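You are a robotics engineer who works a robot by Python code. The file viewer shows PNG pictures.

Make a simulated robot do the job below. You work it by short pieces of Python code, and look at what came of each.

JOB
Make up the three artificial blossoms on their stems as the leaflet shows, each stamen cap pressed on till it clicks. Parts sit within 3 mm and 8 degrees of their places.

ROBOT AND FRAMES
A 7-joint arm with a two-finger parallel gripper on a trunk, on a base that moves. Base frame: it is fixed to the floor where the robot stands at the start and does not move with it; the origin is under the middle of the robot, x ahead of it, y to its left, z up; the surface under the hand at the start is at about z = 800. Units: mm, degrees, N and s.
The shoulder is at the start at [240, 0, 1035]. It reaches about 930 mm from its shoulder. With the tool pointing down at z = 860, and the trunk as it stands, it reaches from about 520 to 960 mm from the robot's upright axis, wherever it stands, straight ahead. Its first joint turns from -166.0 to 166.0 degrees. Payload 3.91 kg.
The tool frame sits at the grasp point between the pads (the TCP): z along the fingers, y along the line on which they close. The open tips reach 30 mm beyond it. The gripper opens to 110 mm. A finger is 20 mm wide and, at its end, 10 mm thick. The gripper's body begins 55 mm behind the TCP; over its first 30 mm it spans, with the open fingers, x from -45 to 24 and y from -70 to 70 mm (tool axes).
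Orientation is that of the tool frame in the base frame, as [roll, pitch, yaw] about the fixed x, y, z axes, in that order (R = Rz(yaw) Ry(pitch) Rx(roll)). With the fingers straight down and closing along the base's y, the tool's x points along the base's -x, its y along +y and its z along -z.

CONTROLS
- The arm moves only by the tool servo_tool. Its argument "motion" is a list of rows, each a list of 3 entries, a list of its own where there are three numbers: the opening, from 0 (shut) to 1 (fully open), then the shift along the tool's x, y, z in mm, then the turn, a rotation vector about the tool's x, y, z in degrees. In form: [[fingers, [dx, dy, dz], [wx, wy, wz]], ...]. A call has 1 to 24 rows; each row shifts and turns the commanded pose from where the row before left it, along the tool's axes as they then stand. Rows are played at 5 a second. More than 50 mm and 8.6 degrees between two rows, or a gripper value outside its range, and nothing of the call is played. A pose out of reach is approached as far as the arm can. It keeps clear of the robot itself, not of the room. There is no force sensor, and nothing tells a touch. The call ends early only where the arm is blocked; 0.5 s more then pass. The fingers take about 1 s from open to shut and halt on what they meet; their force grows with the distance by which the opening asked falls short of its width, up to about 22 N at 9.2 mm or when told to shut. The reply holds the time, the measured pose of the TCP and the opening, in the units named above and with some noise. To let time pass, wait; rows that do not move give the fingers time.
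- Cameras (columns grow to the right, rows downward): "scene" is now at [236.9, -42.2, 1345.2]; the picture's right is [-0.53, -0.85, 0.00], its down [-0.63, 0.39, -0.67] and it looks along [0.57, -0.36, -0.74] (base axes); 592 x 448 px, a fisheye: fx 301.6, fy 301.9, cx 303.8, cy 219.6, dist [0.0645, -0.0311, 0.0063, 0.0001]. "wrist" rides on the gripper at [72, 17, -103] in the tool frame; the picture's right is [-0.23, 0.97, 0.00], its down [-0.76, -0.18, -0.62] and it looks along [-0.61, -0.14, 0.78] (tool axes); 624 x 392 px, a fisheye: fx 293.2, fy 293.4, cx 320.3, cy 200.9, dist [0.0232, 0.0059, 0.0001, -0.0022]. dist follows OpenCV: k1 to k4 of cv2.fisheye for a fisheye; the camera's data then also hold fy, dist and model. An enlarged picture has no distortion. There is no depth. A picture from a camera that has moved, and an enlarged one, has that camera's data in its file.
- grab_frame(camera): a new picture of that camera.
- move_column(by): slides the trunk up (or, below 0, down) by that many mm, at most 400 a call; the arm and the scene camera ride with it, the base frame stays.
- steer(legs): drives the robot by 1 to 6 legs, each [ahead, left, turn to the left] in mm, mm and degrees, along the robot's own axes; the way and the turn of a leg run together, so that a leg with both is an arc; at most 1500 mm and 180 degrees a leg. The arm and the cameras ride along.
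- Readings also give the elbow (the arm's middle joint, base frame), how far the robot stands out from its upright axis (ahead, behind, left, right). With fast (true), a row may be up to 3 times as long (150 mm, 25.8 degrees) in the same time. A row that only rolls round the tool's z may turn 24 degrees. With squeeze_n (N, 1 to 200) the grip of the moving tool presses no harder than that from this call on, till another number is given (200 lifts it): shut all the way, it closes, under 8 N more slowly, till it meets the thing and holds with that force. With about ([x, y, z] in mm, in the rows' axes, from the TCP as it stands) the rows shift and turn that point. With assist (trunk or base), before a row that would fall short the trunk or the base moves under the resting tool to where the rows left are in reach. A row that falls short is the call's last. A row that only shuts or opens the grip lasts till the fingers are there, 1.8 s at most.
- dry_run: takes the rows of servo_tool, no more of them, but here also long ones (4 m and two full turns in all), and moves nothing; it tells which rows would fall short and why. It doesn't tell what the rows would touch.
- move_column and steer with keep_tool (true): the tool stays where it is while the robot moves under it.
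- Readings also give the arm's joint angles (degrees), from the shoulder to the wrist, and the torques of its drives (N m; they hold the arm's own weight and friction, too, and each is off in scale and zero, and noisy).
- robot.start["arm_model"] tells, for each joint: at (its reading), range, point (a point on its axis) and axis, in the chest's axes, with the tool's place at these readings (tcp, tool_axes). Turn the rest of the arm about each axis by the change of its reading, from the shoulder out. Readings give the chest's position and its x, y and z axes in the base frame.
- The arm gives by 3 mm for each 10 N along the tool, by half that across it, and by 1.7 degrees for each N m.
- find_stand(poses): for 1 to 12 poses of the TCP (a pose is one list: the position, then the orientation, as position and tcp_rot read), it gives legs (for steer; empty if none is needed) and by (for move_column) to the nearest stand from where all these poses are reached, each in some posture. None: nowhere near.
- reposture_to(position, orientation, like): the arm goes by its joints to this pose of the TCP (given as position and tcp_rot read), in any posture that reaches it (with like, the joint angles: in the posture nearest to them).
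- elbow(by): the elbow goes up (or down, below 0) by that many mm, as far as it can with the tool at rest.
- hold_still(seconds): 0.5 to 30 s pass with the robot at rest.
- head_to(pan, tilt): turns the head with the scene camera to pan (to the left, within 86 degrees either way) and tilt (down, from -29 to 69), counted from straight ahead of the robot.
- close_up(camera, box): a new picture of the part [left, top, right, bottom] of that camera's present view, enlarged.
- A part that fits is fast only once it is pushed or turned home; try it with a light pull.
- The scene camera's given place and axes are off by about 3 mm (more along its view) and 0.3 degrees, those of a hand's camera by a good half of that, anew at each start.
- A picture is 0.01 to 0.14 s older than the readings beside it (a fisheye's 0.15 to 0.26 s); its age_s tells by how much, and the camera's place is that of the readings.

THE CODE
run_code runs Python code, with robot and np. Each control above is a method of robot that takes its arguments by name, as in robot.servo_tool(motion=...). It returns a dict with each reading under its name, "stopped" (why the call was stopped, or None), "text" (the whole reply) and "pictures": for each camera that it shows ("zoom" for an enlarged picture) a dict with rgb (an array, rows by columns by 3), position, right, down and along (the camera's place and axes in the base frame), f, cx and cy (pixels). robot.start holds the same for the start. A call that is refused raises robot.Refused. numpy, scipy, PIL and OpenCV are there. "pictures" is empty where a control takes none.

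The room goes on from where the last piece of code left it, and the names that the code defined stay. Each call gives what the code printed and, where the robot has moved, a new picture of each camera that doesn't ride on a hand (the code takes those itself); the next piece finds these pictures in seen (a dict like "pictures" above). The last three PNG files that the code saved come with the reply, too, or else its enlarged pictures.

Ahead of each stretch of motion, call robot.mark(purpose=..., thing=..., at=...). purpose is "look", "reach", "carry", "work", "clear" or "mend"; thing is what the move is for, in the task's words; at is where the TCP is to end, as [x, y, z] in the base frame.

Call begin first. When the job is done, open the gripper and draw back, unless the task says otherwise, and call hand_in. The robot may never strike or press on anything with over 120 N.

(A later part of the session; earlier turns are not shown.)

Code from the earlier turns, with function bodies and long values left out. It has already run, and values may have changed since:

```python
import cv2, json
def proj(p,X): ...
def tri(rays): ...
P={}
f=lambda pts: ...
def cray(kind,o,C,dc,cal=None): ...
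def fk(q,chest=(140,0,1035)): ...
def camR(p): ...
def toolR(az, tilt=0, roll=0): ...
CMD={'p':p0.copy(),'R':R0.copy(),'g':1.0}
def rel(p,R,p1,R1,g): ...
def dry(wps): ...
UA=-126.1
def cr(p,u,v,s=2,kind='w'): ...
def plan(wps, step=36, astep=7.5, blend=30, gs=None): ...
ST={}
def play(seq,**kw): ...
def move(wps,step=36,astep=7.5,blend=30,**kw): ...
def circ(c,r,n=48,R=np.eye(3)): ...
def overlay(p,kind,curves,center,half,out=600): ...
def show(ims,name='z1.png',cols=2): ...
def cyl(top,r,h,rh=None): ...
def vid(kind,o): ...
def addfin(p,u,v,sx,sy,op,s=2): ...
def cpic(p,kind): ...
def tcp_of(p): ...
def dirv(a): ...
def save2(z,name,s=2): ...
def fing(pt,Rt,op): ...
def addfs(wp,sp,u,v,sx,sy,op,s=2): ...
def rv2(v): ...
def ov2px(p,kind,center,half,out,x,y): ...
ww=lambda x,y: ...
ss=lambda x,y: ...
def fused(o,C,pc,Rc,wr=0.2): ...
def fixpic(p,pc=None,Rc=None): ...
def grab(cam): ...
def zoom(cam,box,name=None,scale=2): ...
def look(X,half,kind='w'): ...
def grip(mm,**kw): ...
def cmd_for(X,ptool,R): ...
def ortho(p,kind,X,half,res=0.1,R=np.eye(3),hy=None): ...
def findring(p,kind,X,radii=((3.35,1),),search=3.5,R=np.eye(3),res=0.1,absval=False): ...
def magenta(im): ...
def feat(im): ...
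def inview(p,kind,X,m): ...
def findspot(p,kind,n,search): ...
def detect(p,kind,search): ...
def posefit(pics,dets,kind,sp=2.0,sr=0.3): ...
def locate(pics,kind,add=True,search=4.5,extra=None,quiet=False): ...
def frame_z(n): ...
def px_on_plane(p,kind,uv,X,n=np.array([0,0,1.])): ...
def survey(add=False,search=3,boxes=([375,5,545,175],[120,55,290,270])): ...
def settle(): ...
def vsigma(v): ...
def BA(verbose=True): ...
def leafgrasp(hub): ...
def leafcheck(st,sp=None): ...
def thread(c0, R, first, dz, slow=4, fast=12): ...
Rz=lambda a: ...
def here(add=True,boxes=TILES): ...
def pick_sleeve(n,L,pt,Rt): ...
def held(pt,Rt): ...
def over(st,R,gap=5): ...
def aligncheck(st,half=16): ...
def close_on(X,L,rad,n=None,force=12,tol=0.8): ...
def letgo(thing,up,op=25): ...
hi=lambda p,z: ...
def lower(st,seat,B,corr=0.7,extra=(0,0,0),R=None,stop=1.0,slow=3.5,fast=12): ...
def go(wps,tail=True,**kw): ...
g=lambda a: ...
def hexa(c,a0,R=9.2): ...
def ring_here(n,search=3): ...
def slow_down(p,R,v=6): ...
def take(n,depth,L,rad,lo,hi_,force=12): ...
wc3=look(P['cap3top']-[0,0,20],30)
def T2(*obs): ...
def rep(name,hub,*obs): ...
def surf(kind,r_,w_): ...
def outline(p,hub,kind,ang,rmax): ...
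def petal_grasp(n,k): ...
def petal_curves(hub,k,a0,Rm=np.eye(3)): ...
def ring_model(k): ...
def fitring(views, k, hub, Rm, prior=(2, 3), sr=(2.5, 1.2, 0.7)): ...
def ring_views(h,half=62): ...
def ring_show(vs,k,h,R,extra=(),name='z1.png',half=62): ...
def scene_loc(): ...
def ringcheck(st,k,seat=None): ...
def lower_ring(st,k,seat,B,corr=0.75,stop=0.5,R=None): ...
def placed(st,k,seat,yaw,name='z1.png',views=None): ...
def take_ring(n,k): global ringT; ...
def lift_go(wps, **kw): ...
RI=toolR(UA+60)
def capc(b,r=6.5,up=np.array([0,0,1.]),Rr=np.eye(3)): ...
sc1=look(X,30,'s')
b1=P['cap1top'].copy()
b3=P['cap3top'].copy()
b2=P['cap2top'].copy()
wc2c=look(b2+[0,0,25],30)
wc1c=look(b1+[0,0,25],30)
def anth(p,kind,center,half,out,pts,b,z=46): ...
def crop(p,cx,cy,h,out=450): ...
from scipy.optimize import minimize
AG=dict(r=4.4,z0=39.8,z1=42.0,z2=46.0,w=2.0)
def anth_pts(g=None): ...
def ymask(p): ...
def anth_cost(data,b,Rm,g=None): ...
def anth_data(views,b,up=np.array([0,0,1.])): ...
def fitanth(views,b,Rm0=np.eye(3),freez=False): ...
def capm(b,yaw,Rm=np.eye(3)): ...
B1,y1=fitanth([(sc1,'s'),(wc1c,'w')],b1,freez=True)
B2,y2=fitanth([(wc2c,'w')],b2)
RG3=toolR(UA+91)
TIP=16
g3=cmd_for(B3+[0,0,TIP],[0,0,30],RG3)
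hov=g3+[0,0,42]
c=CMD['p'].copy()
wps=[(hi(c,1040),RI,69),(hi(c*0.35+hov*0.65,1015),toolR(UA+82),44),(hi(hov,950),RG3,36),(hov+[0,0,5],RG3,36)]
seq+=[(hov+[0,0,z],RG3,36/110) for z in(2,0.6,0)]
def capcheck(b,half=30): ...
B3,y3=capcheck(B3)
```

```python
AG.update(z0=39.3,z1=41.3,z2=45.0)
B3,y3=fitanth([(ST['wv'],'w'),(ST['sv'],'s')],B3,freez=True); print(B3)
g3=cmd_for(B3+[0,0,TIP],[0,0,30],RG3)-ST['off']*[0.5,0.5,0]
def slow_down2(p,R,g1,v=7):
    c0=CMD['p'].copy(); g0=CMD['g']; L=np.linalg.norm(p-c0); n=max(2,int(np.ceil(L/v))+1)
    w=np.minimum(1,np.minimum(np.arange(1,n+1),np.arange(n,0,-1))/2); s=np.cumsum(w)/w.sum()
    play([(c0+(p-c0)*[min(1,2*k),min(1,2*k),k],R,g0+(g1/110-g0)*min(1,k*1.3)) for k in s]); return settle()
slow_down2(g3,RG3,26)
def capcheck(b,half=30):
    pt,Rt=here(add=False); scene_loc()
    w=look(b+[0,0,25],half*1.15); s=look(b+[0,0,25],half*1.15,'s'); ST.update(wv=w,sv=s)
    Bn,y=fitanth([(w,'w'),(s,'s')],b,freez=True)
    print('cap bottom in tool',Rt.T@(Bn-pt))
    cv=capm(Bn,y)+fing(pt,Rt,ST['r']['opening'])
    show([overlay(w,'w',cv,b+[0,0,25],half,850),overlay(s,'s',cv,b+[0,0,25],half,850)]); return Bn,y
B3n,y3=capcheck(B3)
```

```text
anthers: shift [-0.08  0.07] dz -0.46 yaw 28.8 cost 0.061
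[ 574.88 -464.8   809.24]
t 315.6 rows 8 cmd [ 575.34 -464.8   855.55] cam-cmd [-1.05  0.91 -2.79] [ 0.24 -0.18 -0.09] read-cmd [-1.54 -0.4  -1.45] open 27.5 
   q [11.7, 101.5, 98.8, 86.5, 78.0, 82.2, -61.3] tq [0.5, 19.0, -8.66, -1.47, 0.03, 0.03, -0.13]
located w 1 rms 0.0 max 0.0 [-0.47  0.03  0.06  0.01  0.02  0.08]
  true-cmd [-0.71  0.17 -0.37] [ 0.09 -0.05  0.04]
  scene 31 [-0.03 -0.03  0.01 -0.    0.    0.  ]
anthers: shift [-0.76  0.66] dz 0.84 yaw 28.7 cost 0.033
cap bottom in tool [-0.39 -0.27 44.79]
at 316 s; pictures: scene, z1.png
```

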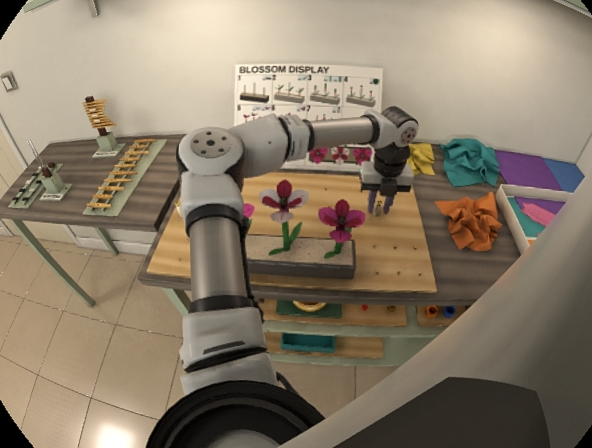

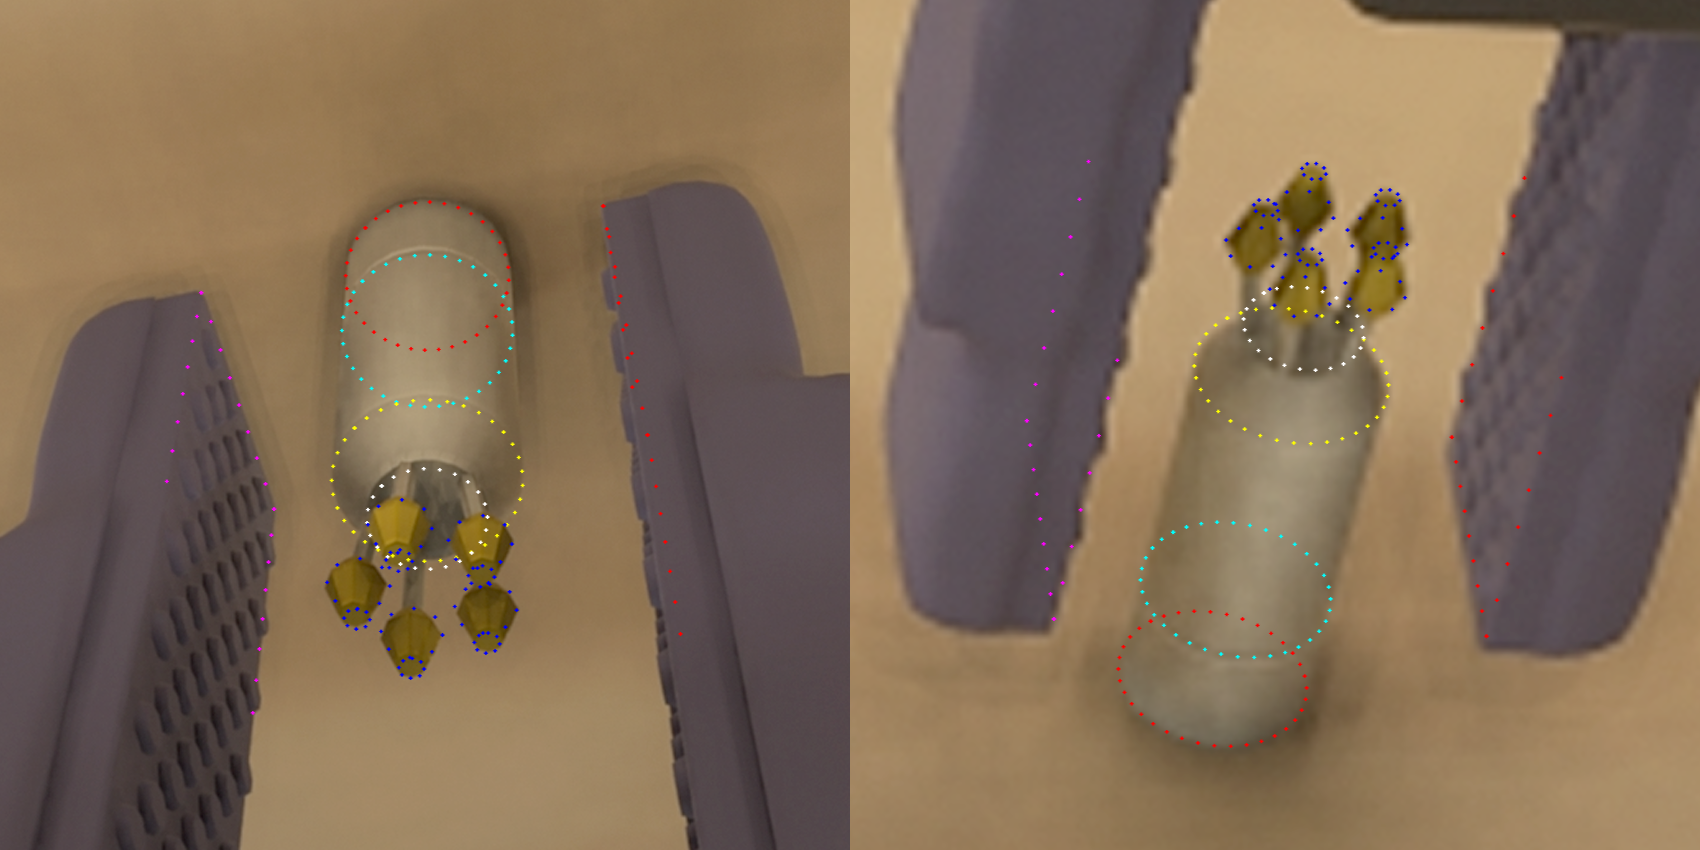

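```python
close_on(B3n+[0,0,30],30,6.5,force=200); settle()
def capheld(half=26,free=True):
    # cap pose from the wrist picture, kept in tool axes
    pt,Rt=here(add=False); H,B,up=held(pt,Rt); w=look(B+22*up,half*1.15); ST['wv']=w
    return pt,Rt,H,B,up,w
pt,Rt,H,B,up,w=capheld()
s=look(B+22*up,32,'s')
cv=capm(B,y3)
show([overlay(w,'w',cv,B+22*up,22,850),overlay(s,'s',cv,B+22*up,28,850)])
```

```text
top in tool [-0.39 -0.33 14.79]
t 316.9 rows 1 cmd [ 575.34 -464.8   855.55] cam-cmd [-1.03  0.89 -2.6 ] [ 0.23 -0.19 -0.09] read-cmd [-1.54 -0.4  -1.35] open 11.7 
   q [11.7, 101.5, 98.8, 86.5, 78.0, 82.2, -61.3] tq [0.48, 18.44, -8.43, -1.4, 0.11, 0.0, -0.14]
located w 1 rms 0.0 max 0.0 [-0.47  0.03  0.06  0.01  0.02  0.08]
  true-cmd [-0.7   0.17 -0.37] [ 0.09 -0.05  0.04]
at 317 s; pictures: scene, z1.png
```

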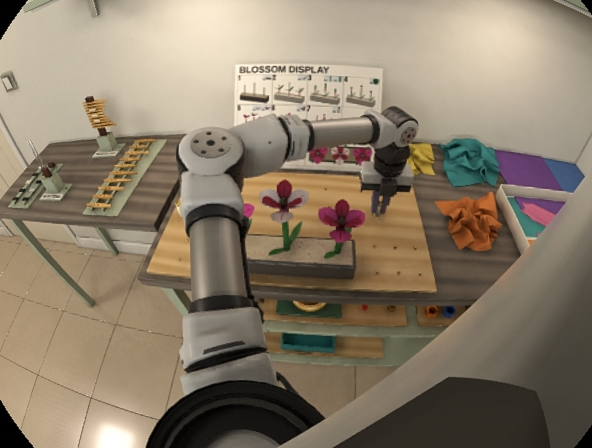

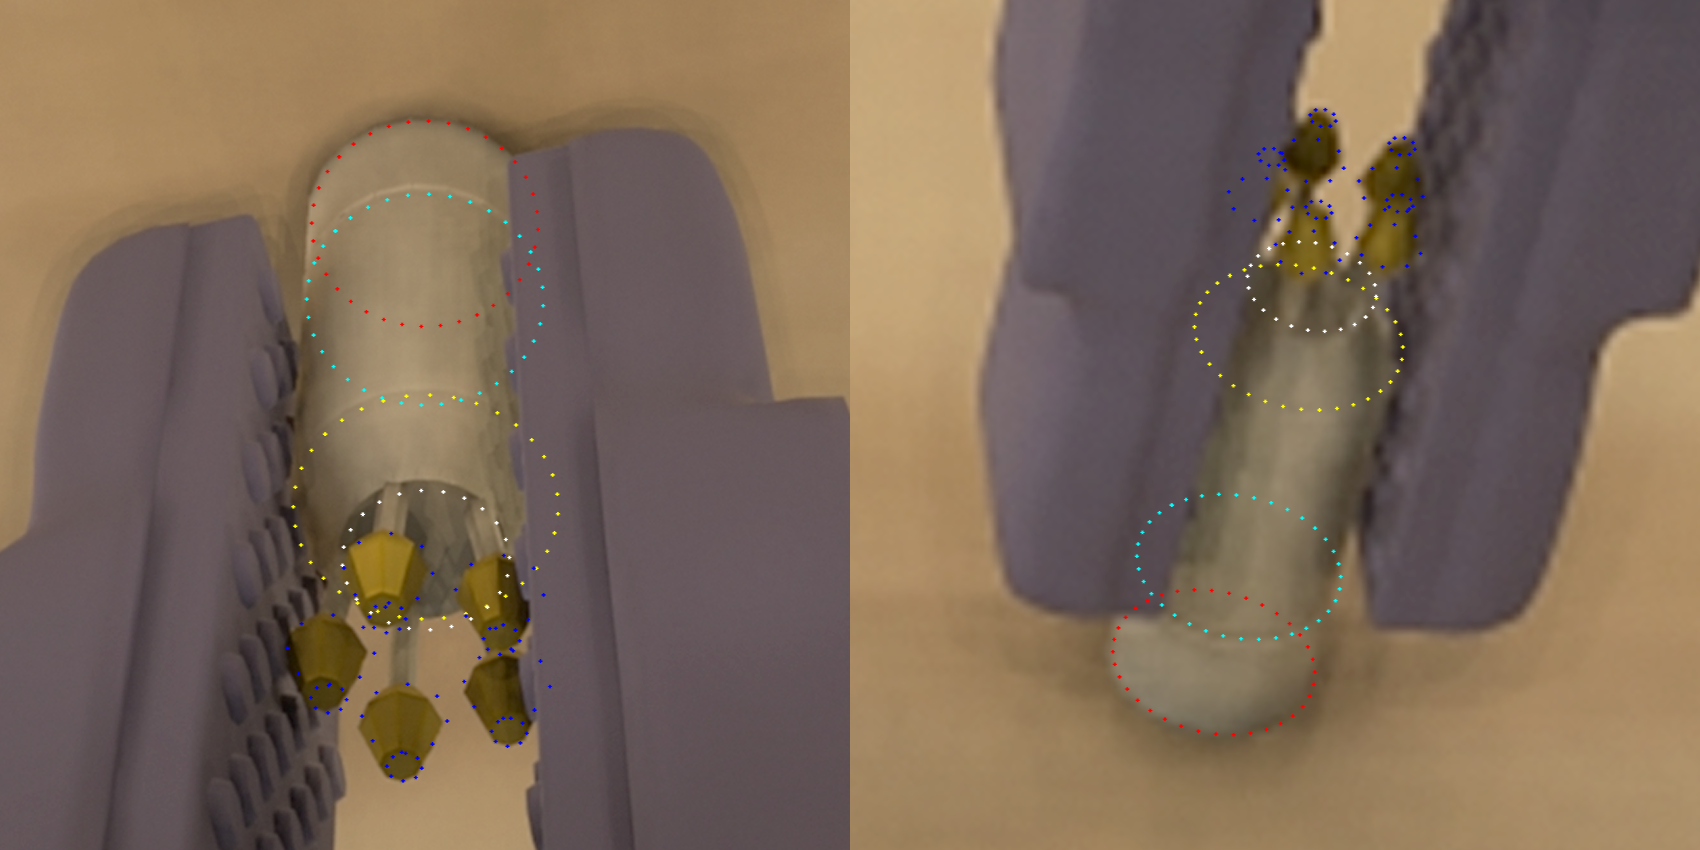

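```python
RP3=toolR(UA+91-28.7)
tg=over('R',RP3,5); c=CMD['p'].copy()
wps=[(hi(c,915),RG3,None),(hi(c*0.55+tg*0.45,1038),toolR(UA+72),None),(hi(tg,1040),RP3,None),(tg,RP3,None)]
print(dry([w[:2] for w in wps]+[(tg-[0,0,22],RP3)]))
for p_,R_,g_ in plan(wps,blend=25): print(np.round(p_),'bottom z',round(p_[2]-44.8),'dist to R axis',round(np.linalg.norm((p_-P['stemR'])[:2])))
robot.mark(purpose='carry',thing='stamen cap for the right blossom',at=(tg-[0,0,13]).tolist())
lift_go(wps,blend=25)
ST['V']=np.zeros(6)
def capalign(st,yaw=0,seat=False):
    pt,Rt=here(add=False); scene_loc(); H,B,up=held(pt,Rt); S=P['stem'+st]
    Hub=P['stem'+st+'b']+[0,0,131 if st=='M' else 91]
    print('bottom - tip',B-S,'bottom - hub top',B-Hub,'tilt',up[:2]*57.3)
    Rf=frame_z(up); w=look(B+15*up,32); s=look(B+15*up,36,'s'); w2=look(B,13); s2=look(B,16,'s'); ST.update(wv=w,sv=s,wv2=w2,sv2=s2,B=B)
    cv=capm(B,yaw); cv2_=[circ(B,6.5),circ(B+9*up,6.5),circ(S,1.5,12),circ(S-[0,0,2.5],3,24),circ(Hub,6.8)]
    show([overlay(w,'w',cv,B+18*up,26,750),overlay(s,'s',cv,B+18*up,30,750),overlay(w2,'w',cv2_,B,12,750),overlay(s2,'s',cv2_,B-[0,0,3],14,750)])
    return H,B,up
H,B,up=capalign('R')
```

```text
every row is in reach
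[ 575. -465.  870.] bottom z 825 dist to R axis 188
[ 575. -464.  898.] bottom z 853 dist to R axis 188
[ 571. -454.  931.] bottom z 886 dist to R axis 177
[ 564. -436.  960.] bottom z 915 dist to R axis 157
[ 557. -417.  989.] bottom z 944 dist to R axis 137
[ 550. -399. 1018.] bottom z 973 dist to R axis 118
[ 540. -372. 1037.] bottom z 992 dist to R axis 89
[ 528. -340. 1039.] bottom z 994 dist to R axis 54
[ 515. -307. 1039.] bottom z 995 dist to R axis 19
[ 509. -290. 1023.] bottom z 978 dist to R axis 1
[ 509. -290. 1009.] bottom z 964 dist to R axis 1
rows 16
t 320.8 rows 16 cmd [ 508.65 -289.64 1008.9 ] cam-cmd [-0.62  1.68 -1.53] [ 0.11  0.14 -0.13] read-cmd [ 0.05  0.44 -2.1 ] open 11.7 
   q [-16.9, 110.1, 73.2, 117.6, 64.3, 94.6, -41.0] tq [0.88, 12.44, -7.95, -3.07, 0.04, 0.0, -0.15]
located w 16 rms 0.13 max 0.29 [ 0.51  0.34 -0.28  0.02  0.08 -0.02]
  true-cmd [ 0.34  0.65 -0.43] [ 0.04  0.13 -0.07]
  scene 34 [ 0.03 -0.03 -0.14 -0.01  0.01  0.  ]
bottom - tip [0.19 0.65 4.57] bottom - hub top [ 0.2   0.65 12.66] tilt [0.22 0.01]
at 321 s; pictures: scene, z1.png
```

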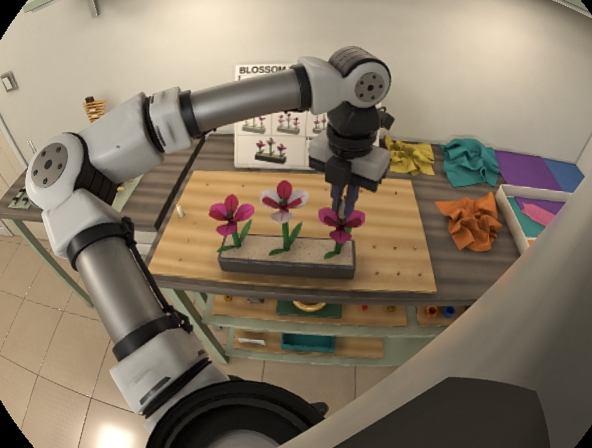

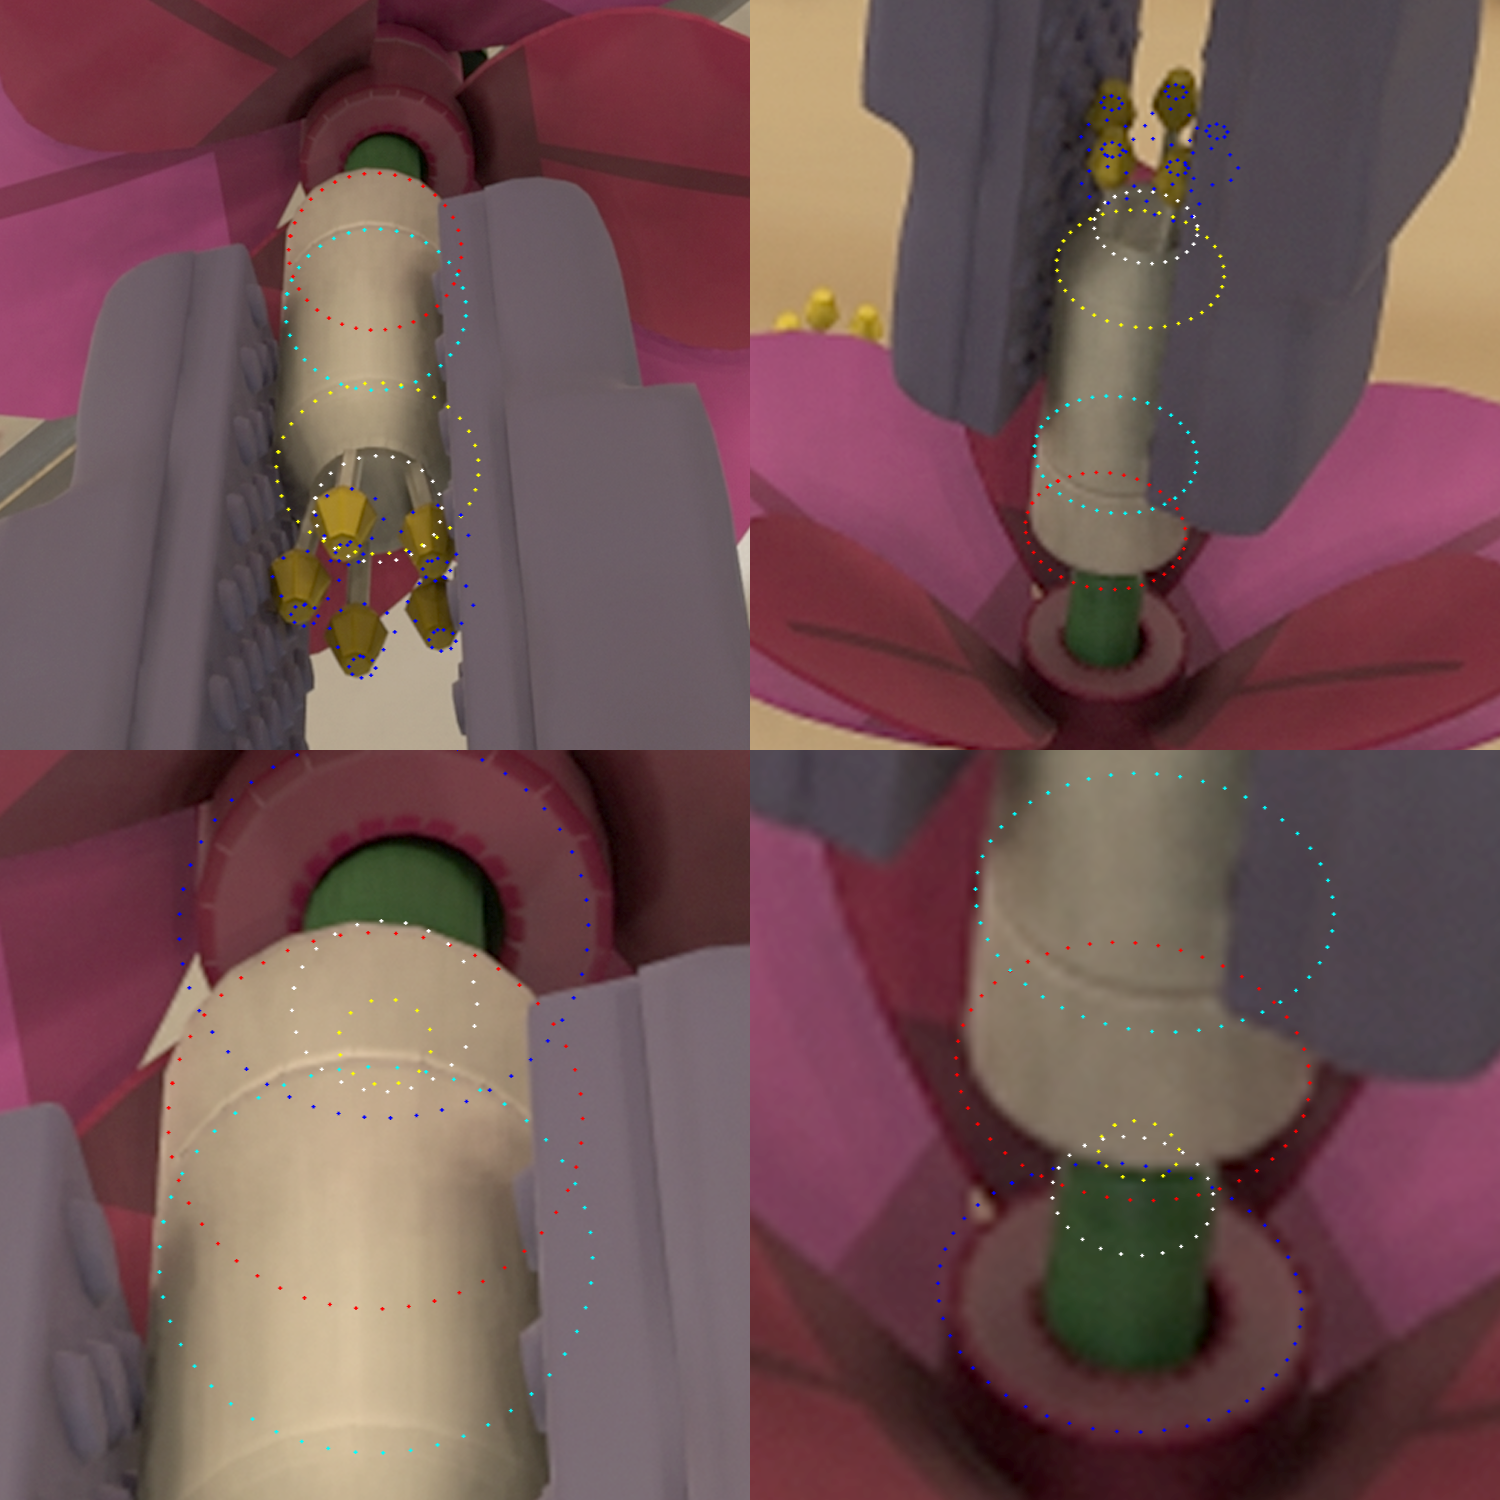

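```python
R_=CMD['R'].copy(); c0=CMD['p']+[-0.5,-0.2,0]
r=play(thread(c0,R_,6,-14.0,2.5,3)); settle()
H,B,up=capalign('R')
```

```text
t 322.9 rows 8 cmd [ 508.15 -289.84  994.9 ] cam-cmd [-0.82  2.48  0.71] [ 0.01  0.06 -0.09] read-cmd [-0.25  1.14  0.4 ] open 11.7 
   q [-16.9, 109.4, 74.4, 118.7, 65.4, 93.5, -41.4] tq [-0.49, 11.51, -6.46, -1.97, 0.16, 0.22, -0.1]
located w 16 rms 0.09 max 0.2 [ 0.16  0.37  1.35 -0.    0.11  0.02]
  true-cmd [-0.12  0.88  1.59] [-0.03  0.14 -0.02]
  scene 34 [ 0.02 -0.04 -0.1  -0.01  0.01  0.01]
bottom - tip [-0.78  0.63 -7.41] bottom - hub top [-0.77  0.63  0.68] tilt [0.23 0.08]
at 323 s; pictures: scene, z1.png
```

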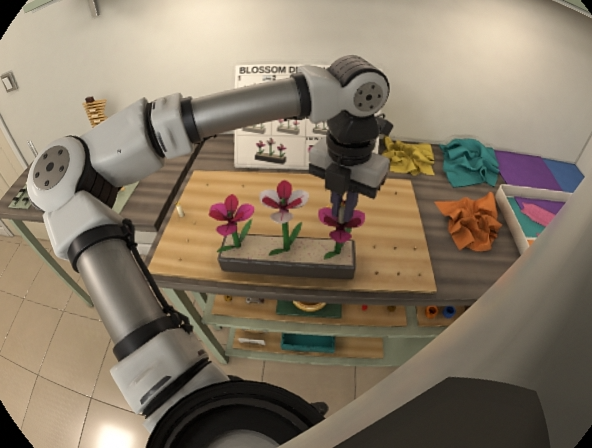

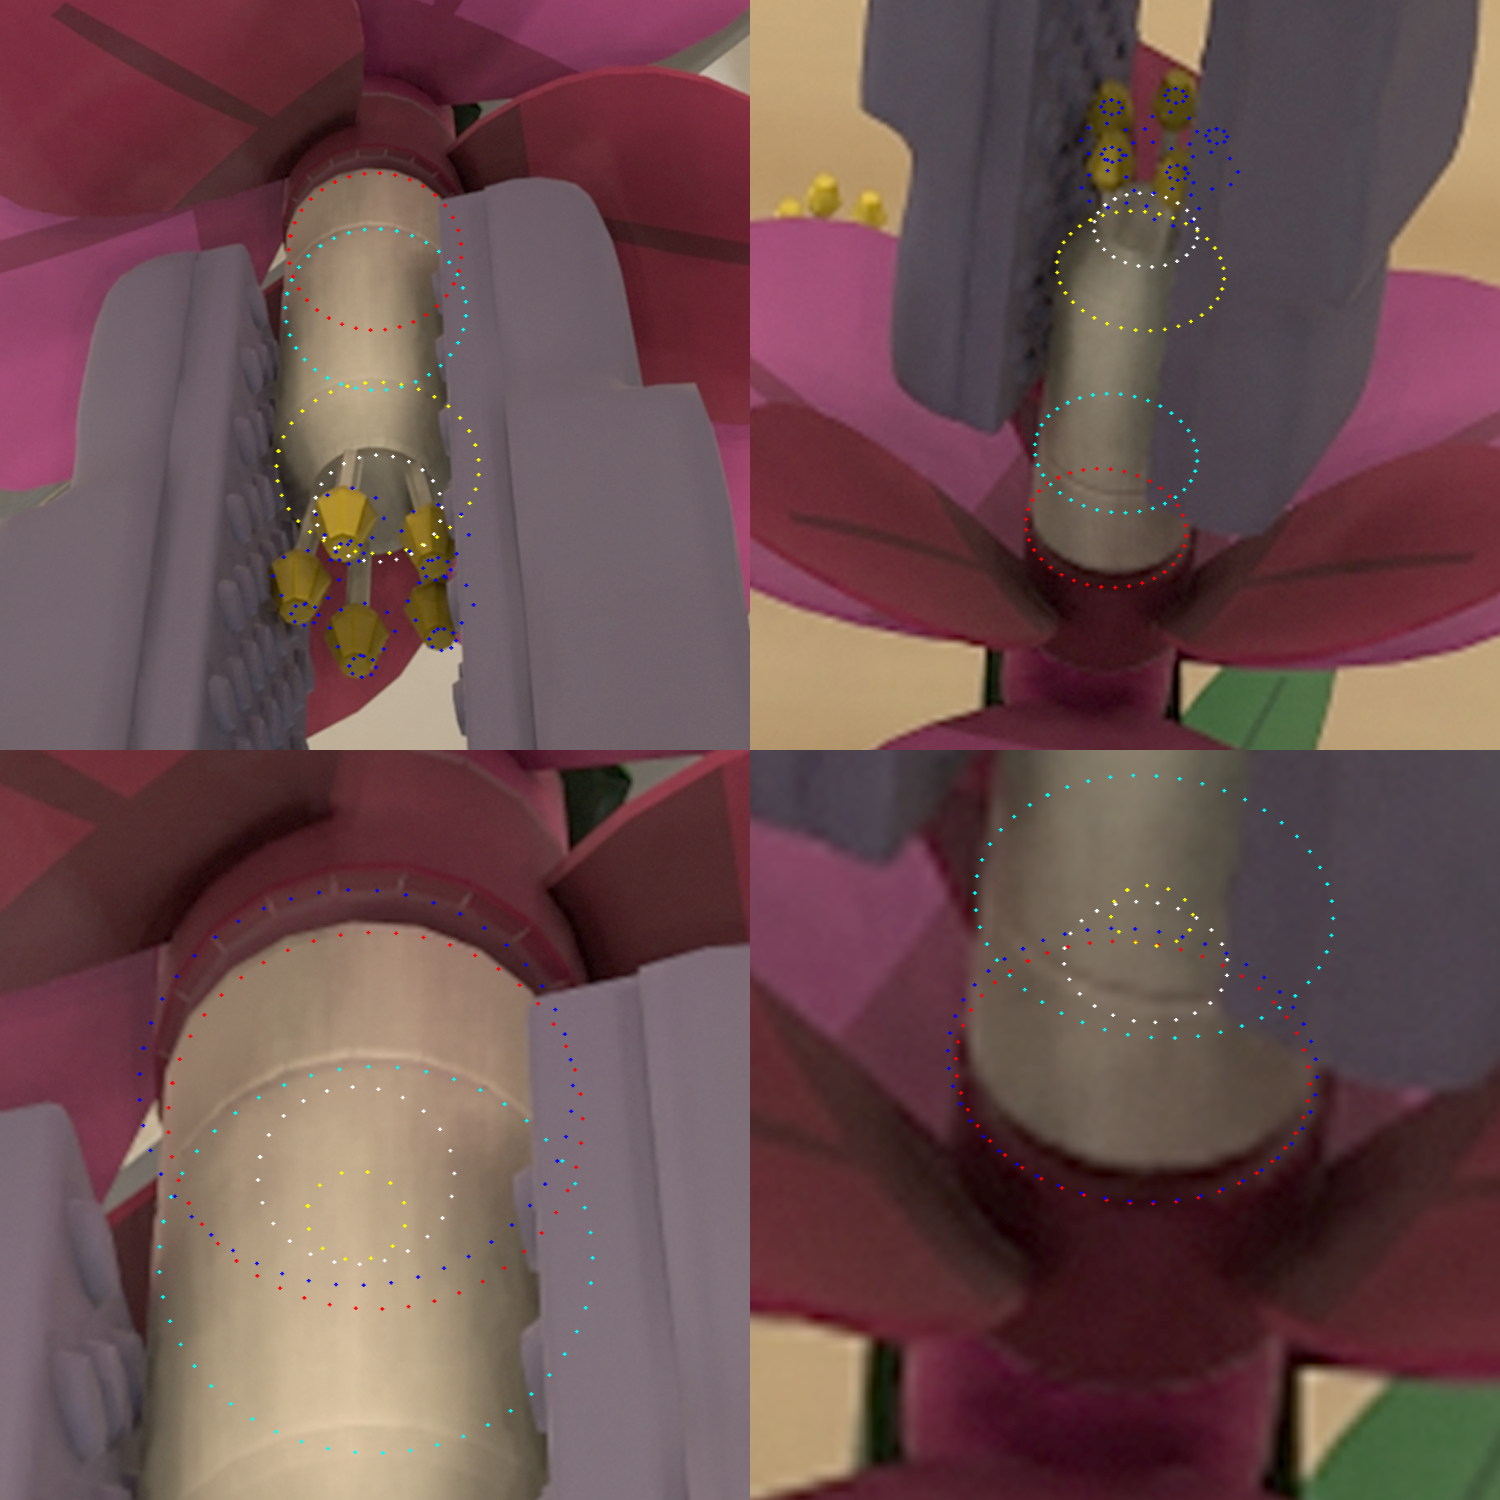

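```python
c0=CMD['p'].copy()
robot.mark(purpose='work',thing='stamen cap on the right stem',at=(c0-[0,0,4.5]).tolist())
play([(c0-[0,0,z],R_,0.0) for z in(1.2,2.4,3.6,4.5)]); r=settle(); print(r['position'],r['joint torques'])
H,B,up=capalign('R')
```

```text
t 324.3 rows 4 cmd [ 508.15 -289.84  990.4 ] cam-cmd [-0.06  1.62  5.73] [-0.06  0.04  0.04] read-cmd [-1.35  1.14  5.  ] open 11.7 
   q [-16.9, 109.3, 74.6, 118.8, 65.7, 93.3, -41.5] tq [1.38, 9.9, -2.79, -0.84, 0.02, -0.32, -0.14]
[506.8, -288.7, 995.4] [1.12, 10.04, -3.11, -0.6, 0.02, -0.37, -0.15]
located w 16 rms 0.09 max 0.21 [-0.05  0.29  3.51  0.1  -0.03  0.03]
  true-cmd [0.02 0.76 4.84] [ 0.09 -0.01  0.05]
  scene 34 [ 0.09 -0.08 -0.19 -0.02  0.    0.01]
bottom - tip [-0.52  0.6  -8.65] bottom - hub top [-0.5   0.6  -0.57] tilt [ 0.07 -0.03]
at 325 s; pictures: scene, z1.png
```

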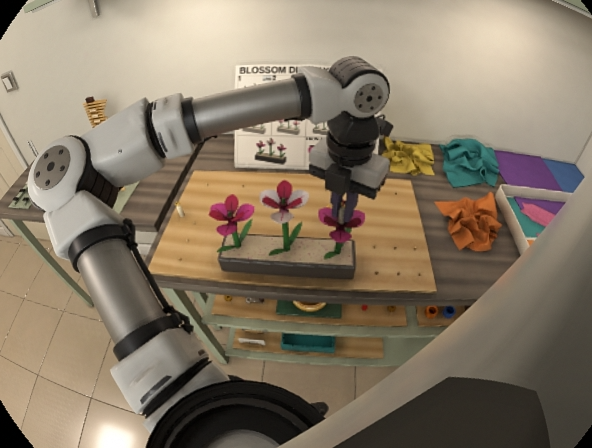

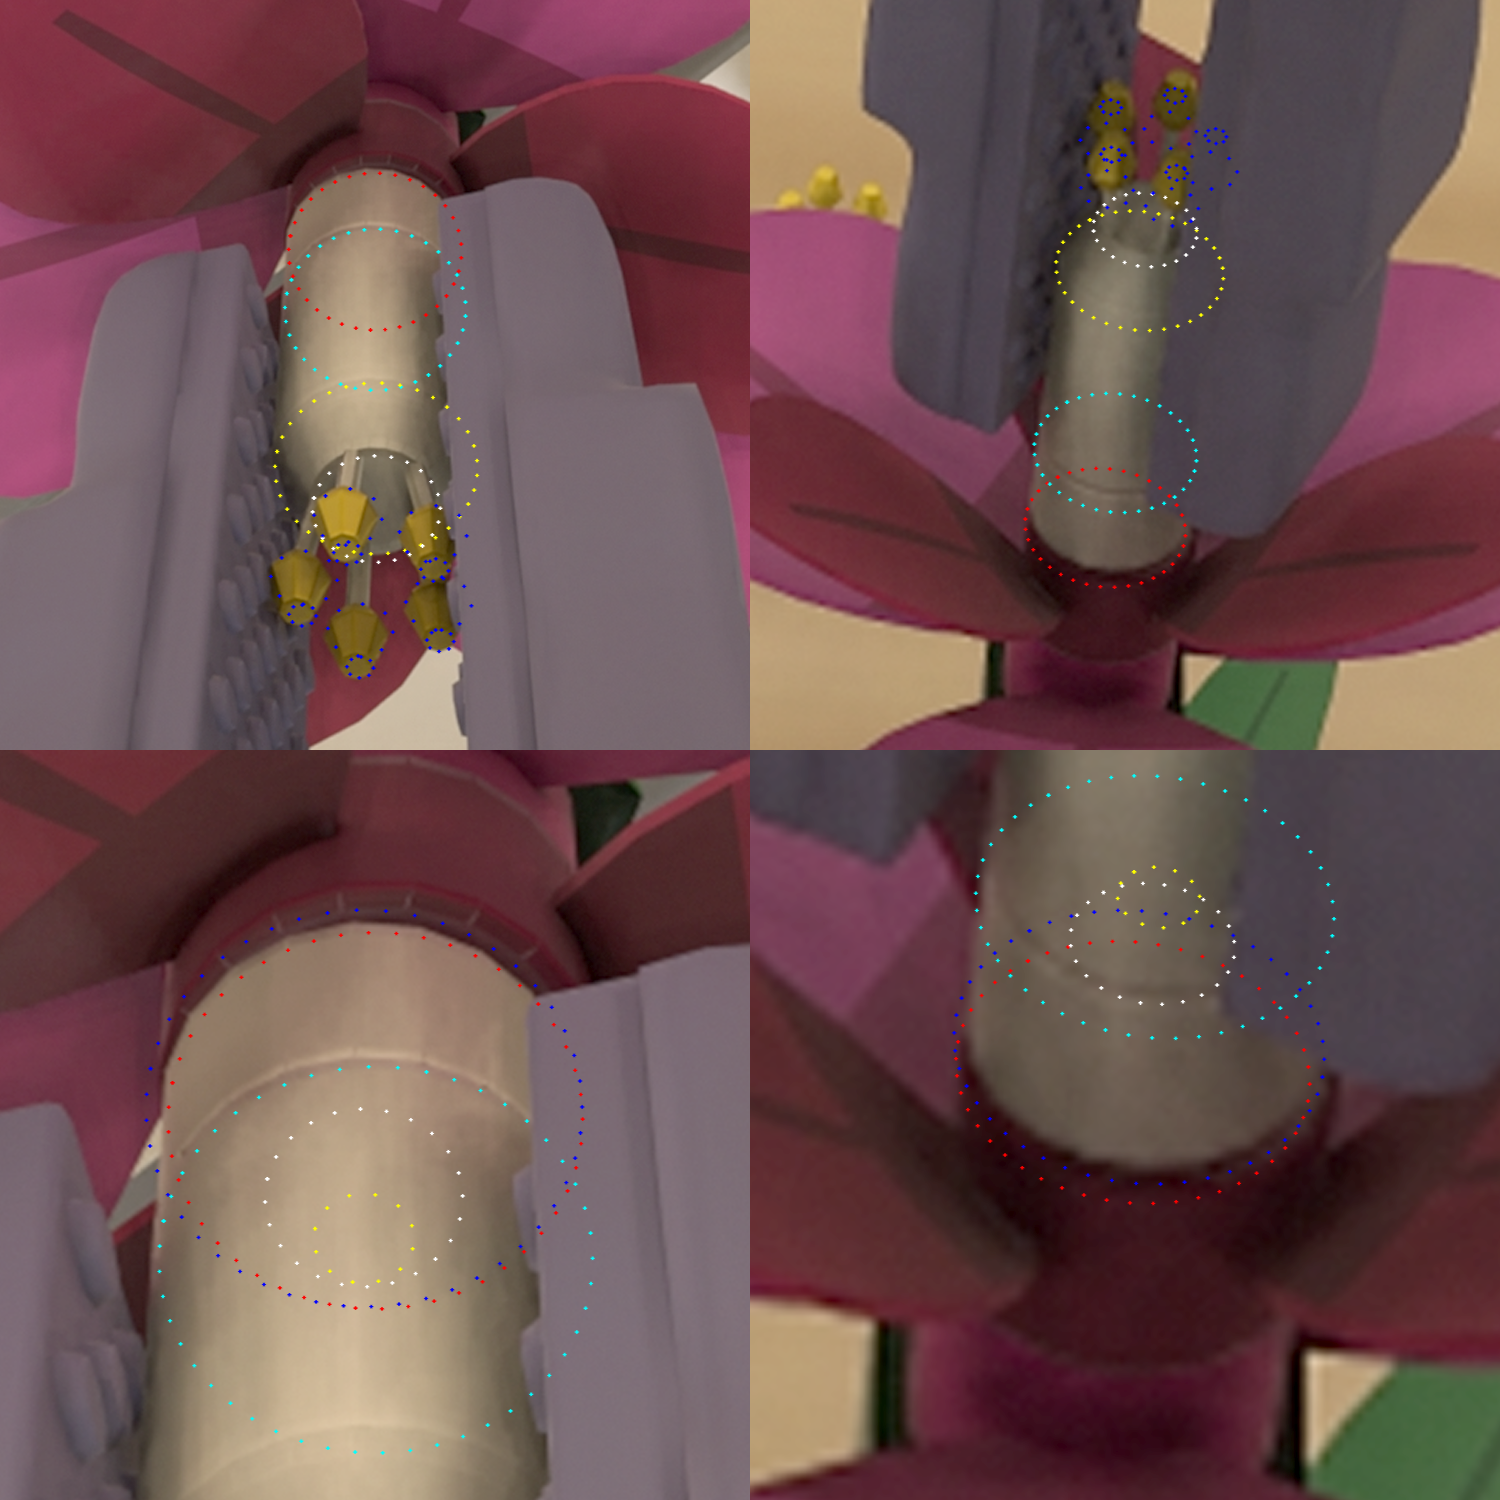

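```python
wA,sA=ST['wv2'],ST['sv2']; BA_=B.copy()
c1=CMD['p'].copy()
play([(c1-[0,0,z],R_,0.0) for z in(1.0,2.0,3.0)]); r=settle(); print(r['position'],r['joint torques'])
H,B,up=capalign('R')
```

```text
t 325.6 rows 3 cmd [ 508.15 -289.84  987.4 ] cam-cmd [-0.13  1.65  8.76] [-0.1  -0.03  0.04] read-cmd [-1.45  1.14  8.  ] open 11.7 
   q [-16.9, 109.3, 74.6, 118.8, 65.8, 93.3, -41.5] tq [1.71, 8.0, -0.92, 0.57, 0.06, -0.53, -0.17]
[506.7, -288.7, 995.4] [1.4, 8.86, -1.07, 0.52, -0.03, -0.45, -0.17]
located w 17 rms 0.1 max 0.22 [ 0.11  0.19  6.1   0.09 -0.    0.06]
  true-cmd [0.1  0.63 8.02] [ 0.06 -0.01  0.08]
  scene 34 [-0.   -0.04 -0.05 -0.01  0.    0.  ]
bottom - tip [-0.44  0.44 -8.48] bottom - hub top [-0.43  0.44 -0.39] tilt [0.08 0.  ]
at 326 s; pictures: scene, z1.png
```

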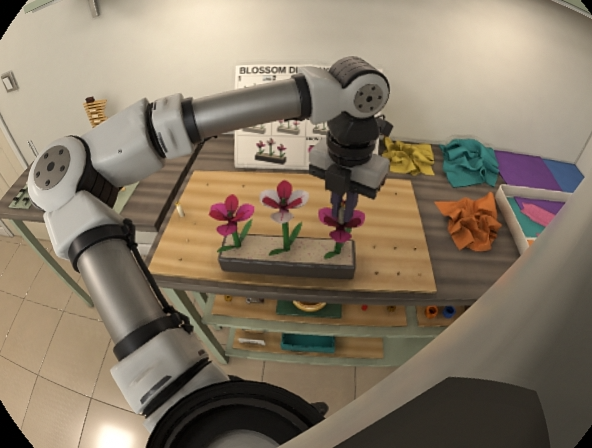

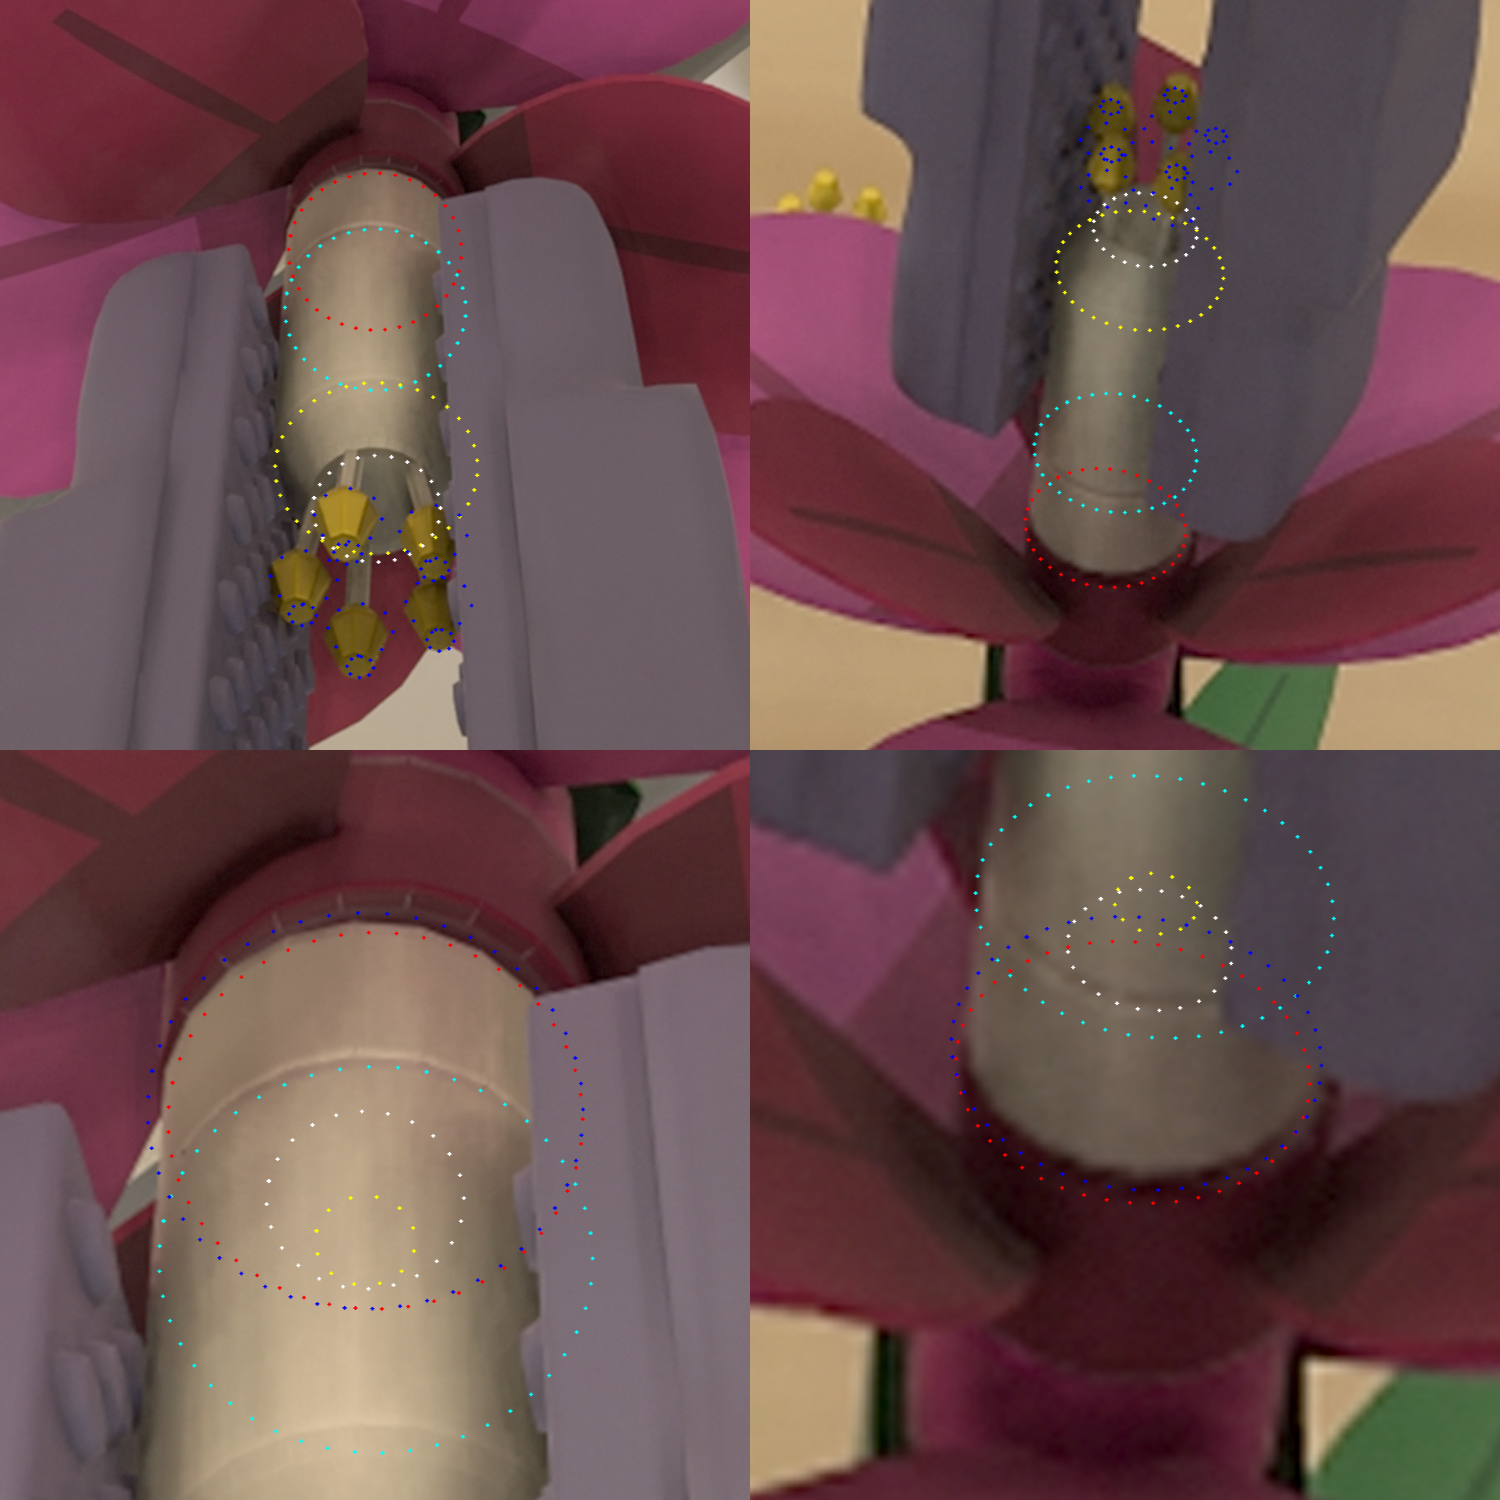

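```python
wA=ST['wv2']; c2=CMD['p'].copy()
robot.mark(purpose='work',thing='stamen cap on the right stem',at=(c2+[0,0,10.2]).tolist())
play([(c2+[0,0,z],R_,0.0) for z in(3,6.5,8.5,9.5,10.2)]); r=settle(); print(r['position'],r['joint torques'])
H,B,up=capalign('R')
```

```text
t 327.3 rows 5 cmd [ 508.15 -289.84  997.6 ] cam-cmd [-0.43  1.55 -3.18] [ 0.1   0.01 -0.1 ] read-cmd [-1.35  0.94 -2.2 ] open 11.7 
   q [-16.8, 109.5, 74.6, 118.7, 65.5, 93.5, -41.6] tq [1.71, 13.1, -9.36, -2.42, -0.51, -0.56, -0.18]
[506.7, -288.9, 995.4] [1.76, 12.95, -8.95, -2.41, -0.53, -0.5, -0.16]
located w 17 rms 0.1 max 0.18 [-0.12  0.5  -0.98  0.05 -0.03  0.1 ]
  true-cmd [-0.22  0.84 -1.49] [ 0.07 -0.05  0.07]
  scene 34 [ 0.02 -0.1  -0.09 -0.01  0.   -0.  ]
bottom - tip [-0.73  0.67 -7.79] bottom - hub top [-0.72  0.67  0.29] tilt [ 0.04 -0.02]
at 328 s; pictures: scene, z1.png
```

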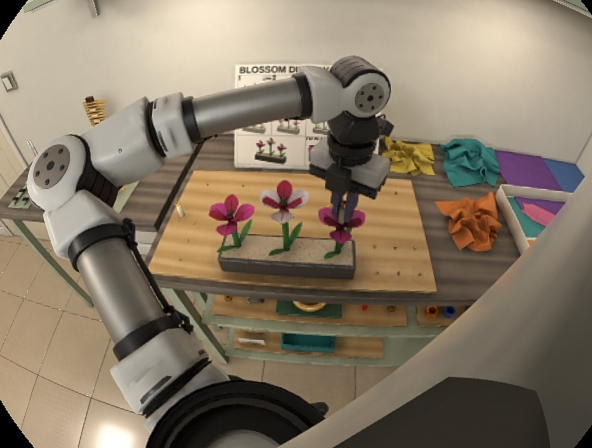

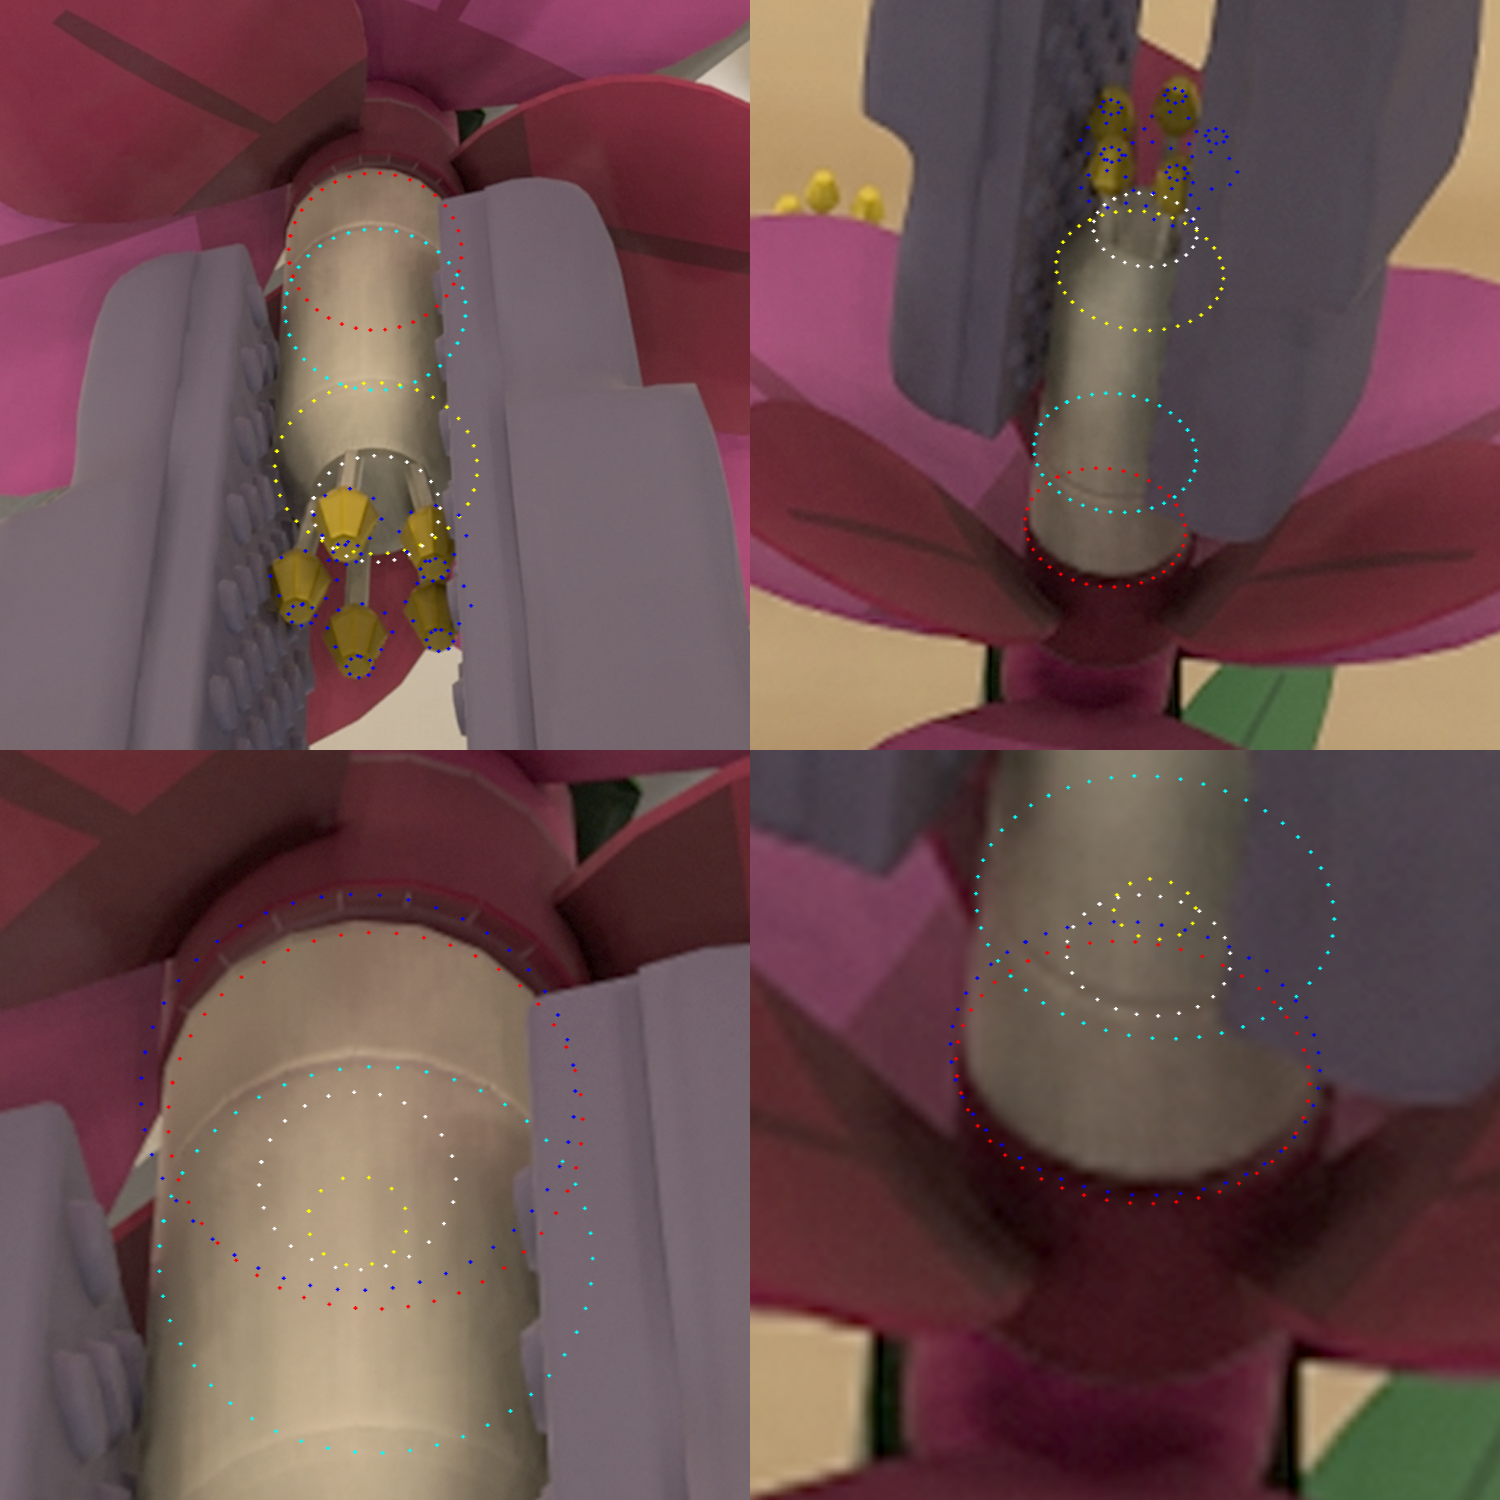

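```python
c3=CMD['p'].copy()
play([(c3+[0,0,z],R_,0.0) for z in(0.8,1.5)]); r=settle(); print(r['position'],r['joint torques'])
H,B,up=capalign('R')
```

```text
t 328.3 rows 2 cmd [ 508.15 -289.84  999.1 ] cam-cmd [-0.48  1.53 -4.6 ] [ 0.09 -0.03 -0.09] read-cmd [-1.35  0.94 -3.6 ] open 11.7 
   q [-16.9, 109.6, 74.5, 118.8, 65.5, 93.4, -41.6] tq [1.42, 13.32, -9.87, -2.65, -0.56, -0.42, -0.18]
[506.7, -288.9, 995.5] [1.75, 13.13, -9.51, -2.93, -0.52, -0.41, -0.15]
located w 16 rms 0.09 max 0.21 [ 0.13  0.67 -1.87  0.    0.03  0.1 ]
  true-cmd [-0.09  0.94 -2.72] [0.03 0.02 0.08]
  scene 34 [ 0.13 -0.12 -0.17 -0.01  0.    0.  ]
bottom - tip [-0.66  0.73 -7.52] bottom - hub top [-0.65  0.73  0.57] tilt [0.11 0.03]
at 329 s; pictures: scene, z1.png
```

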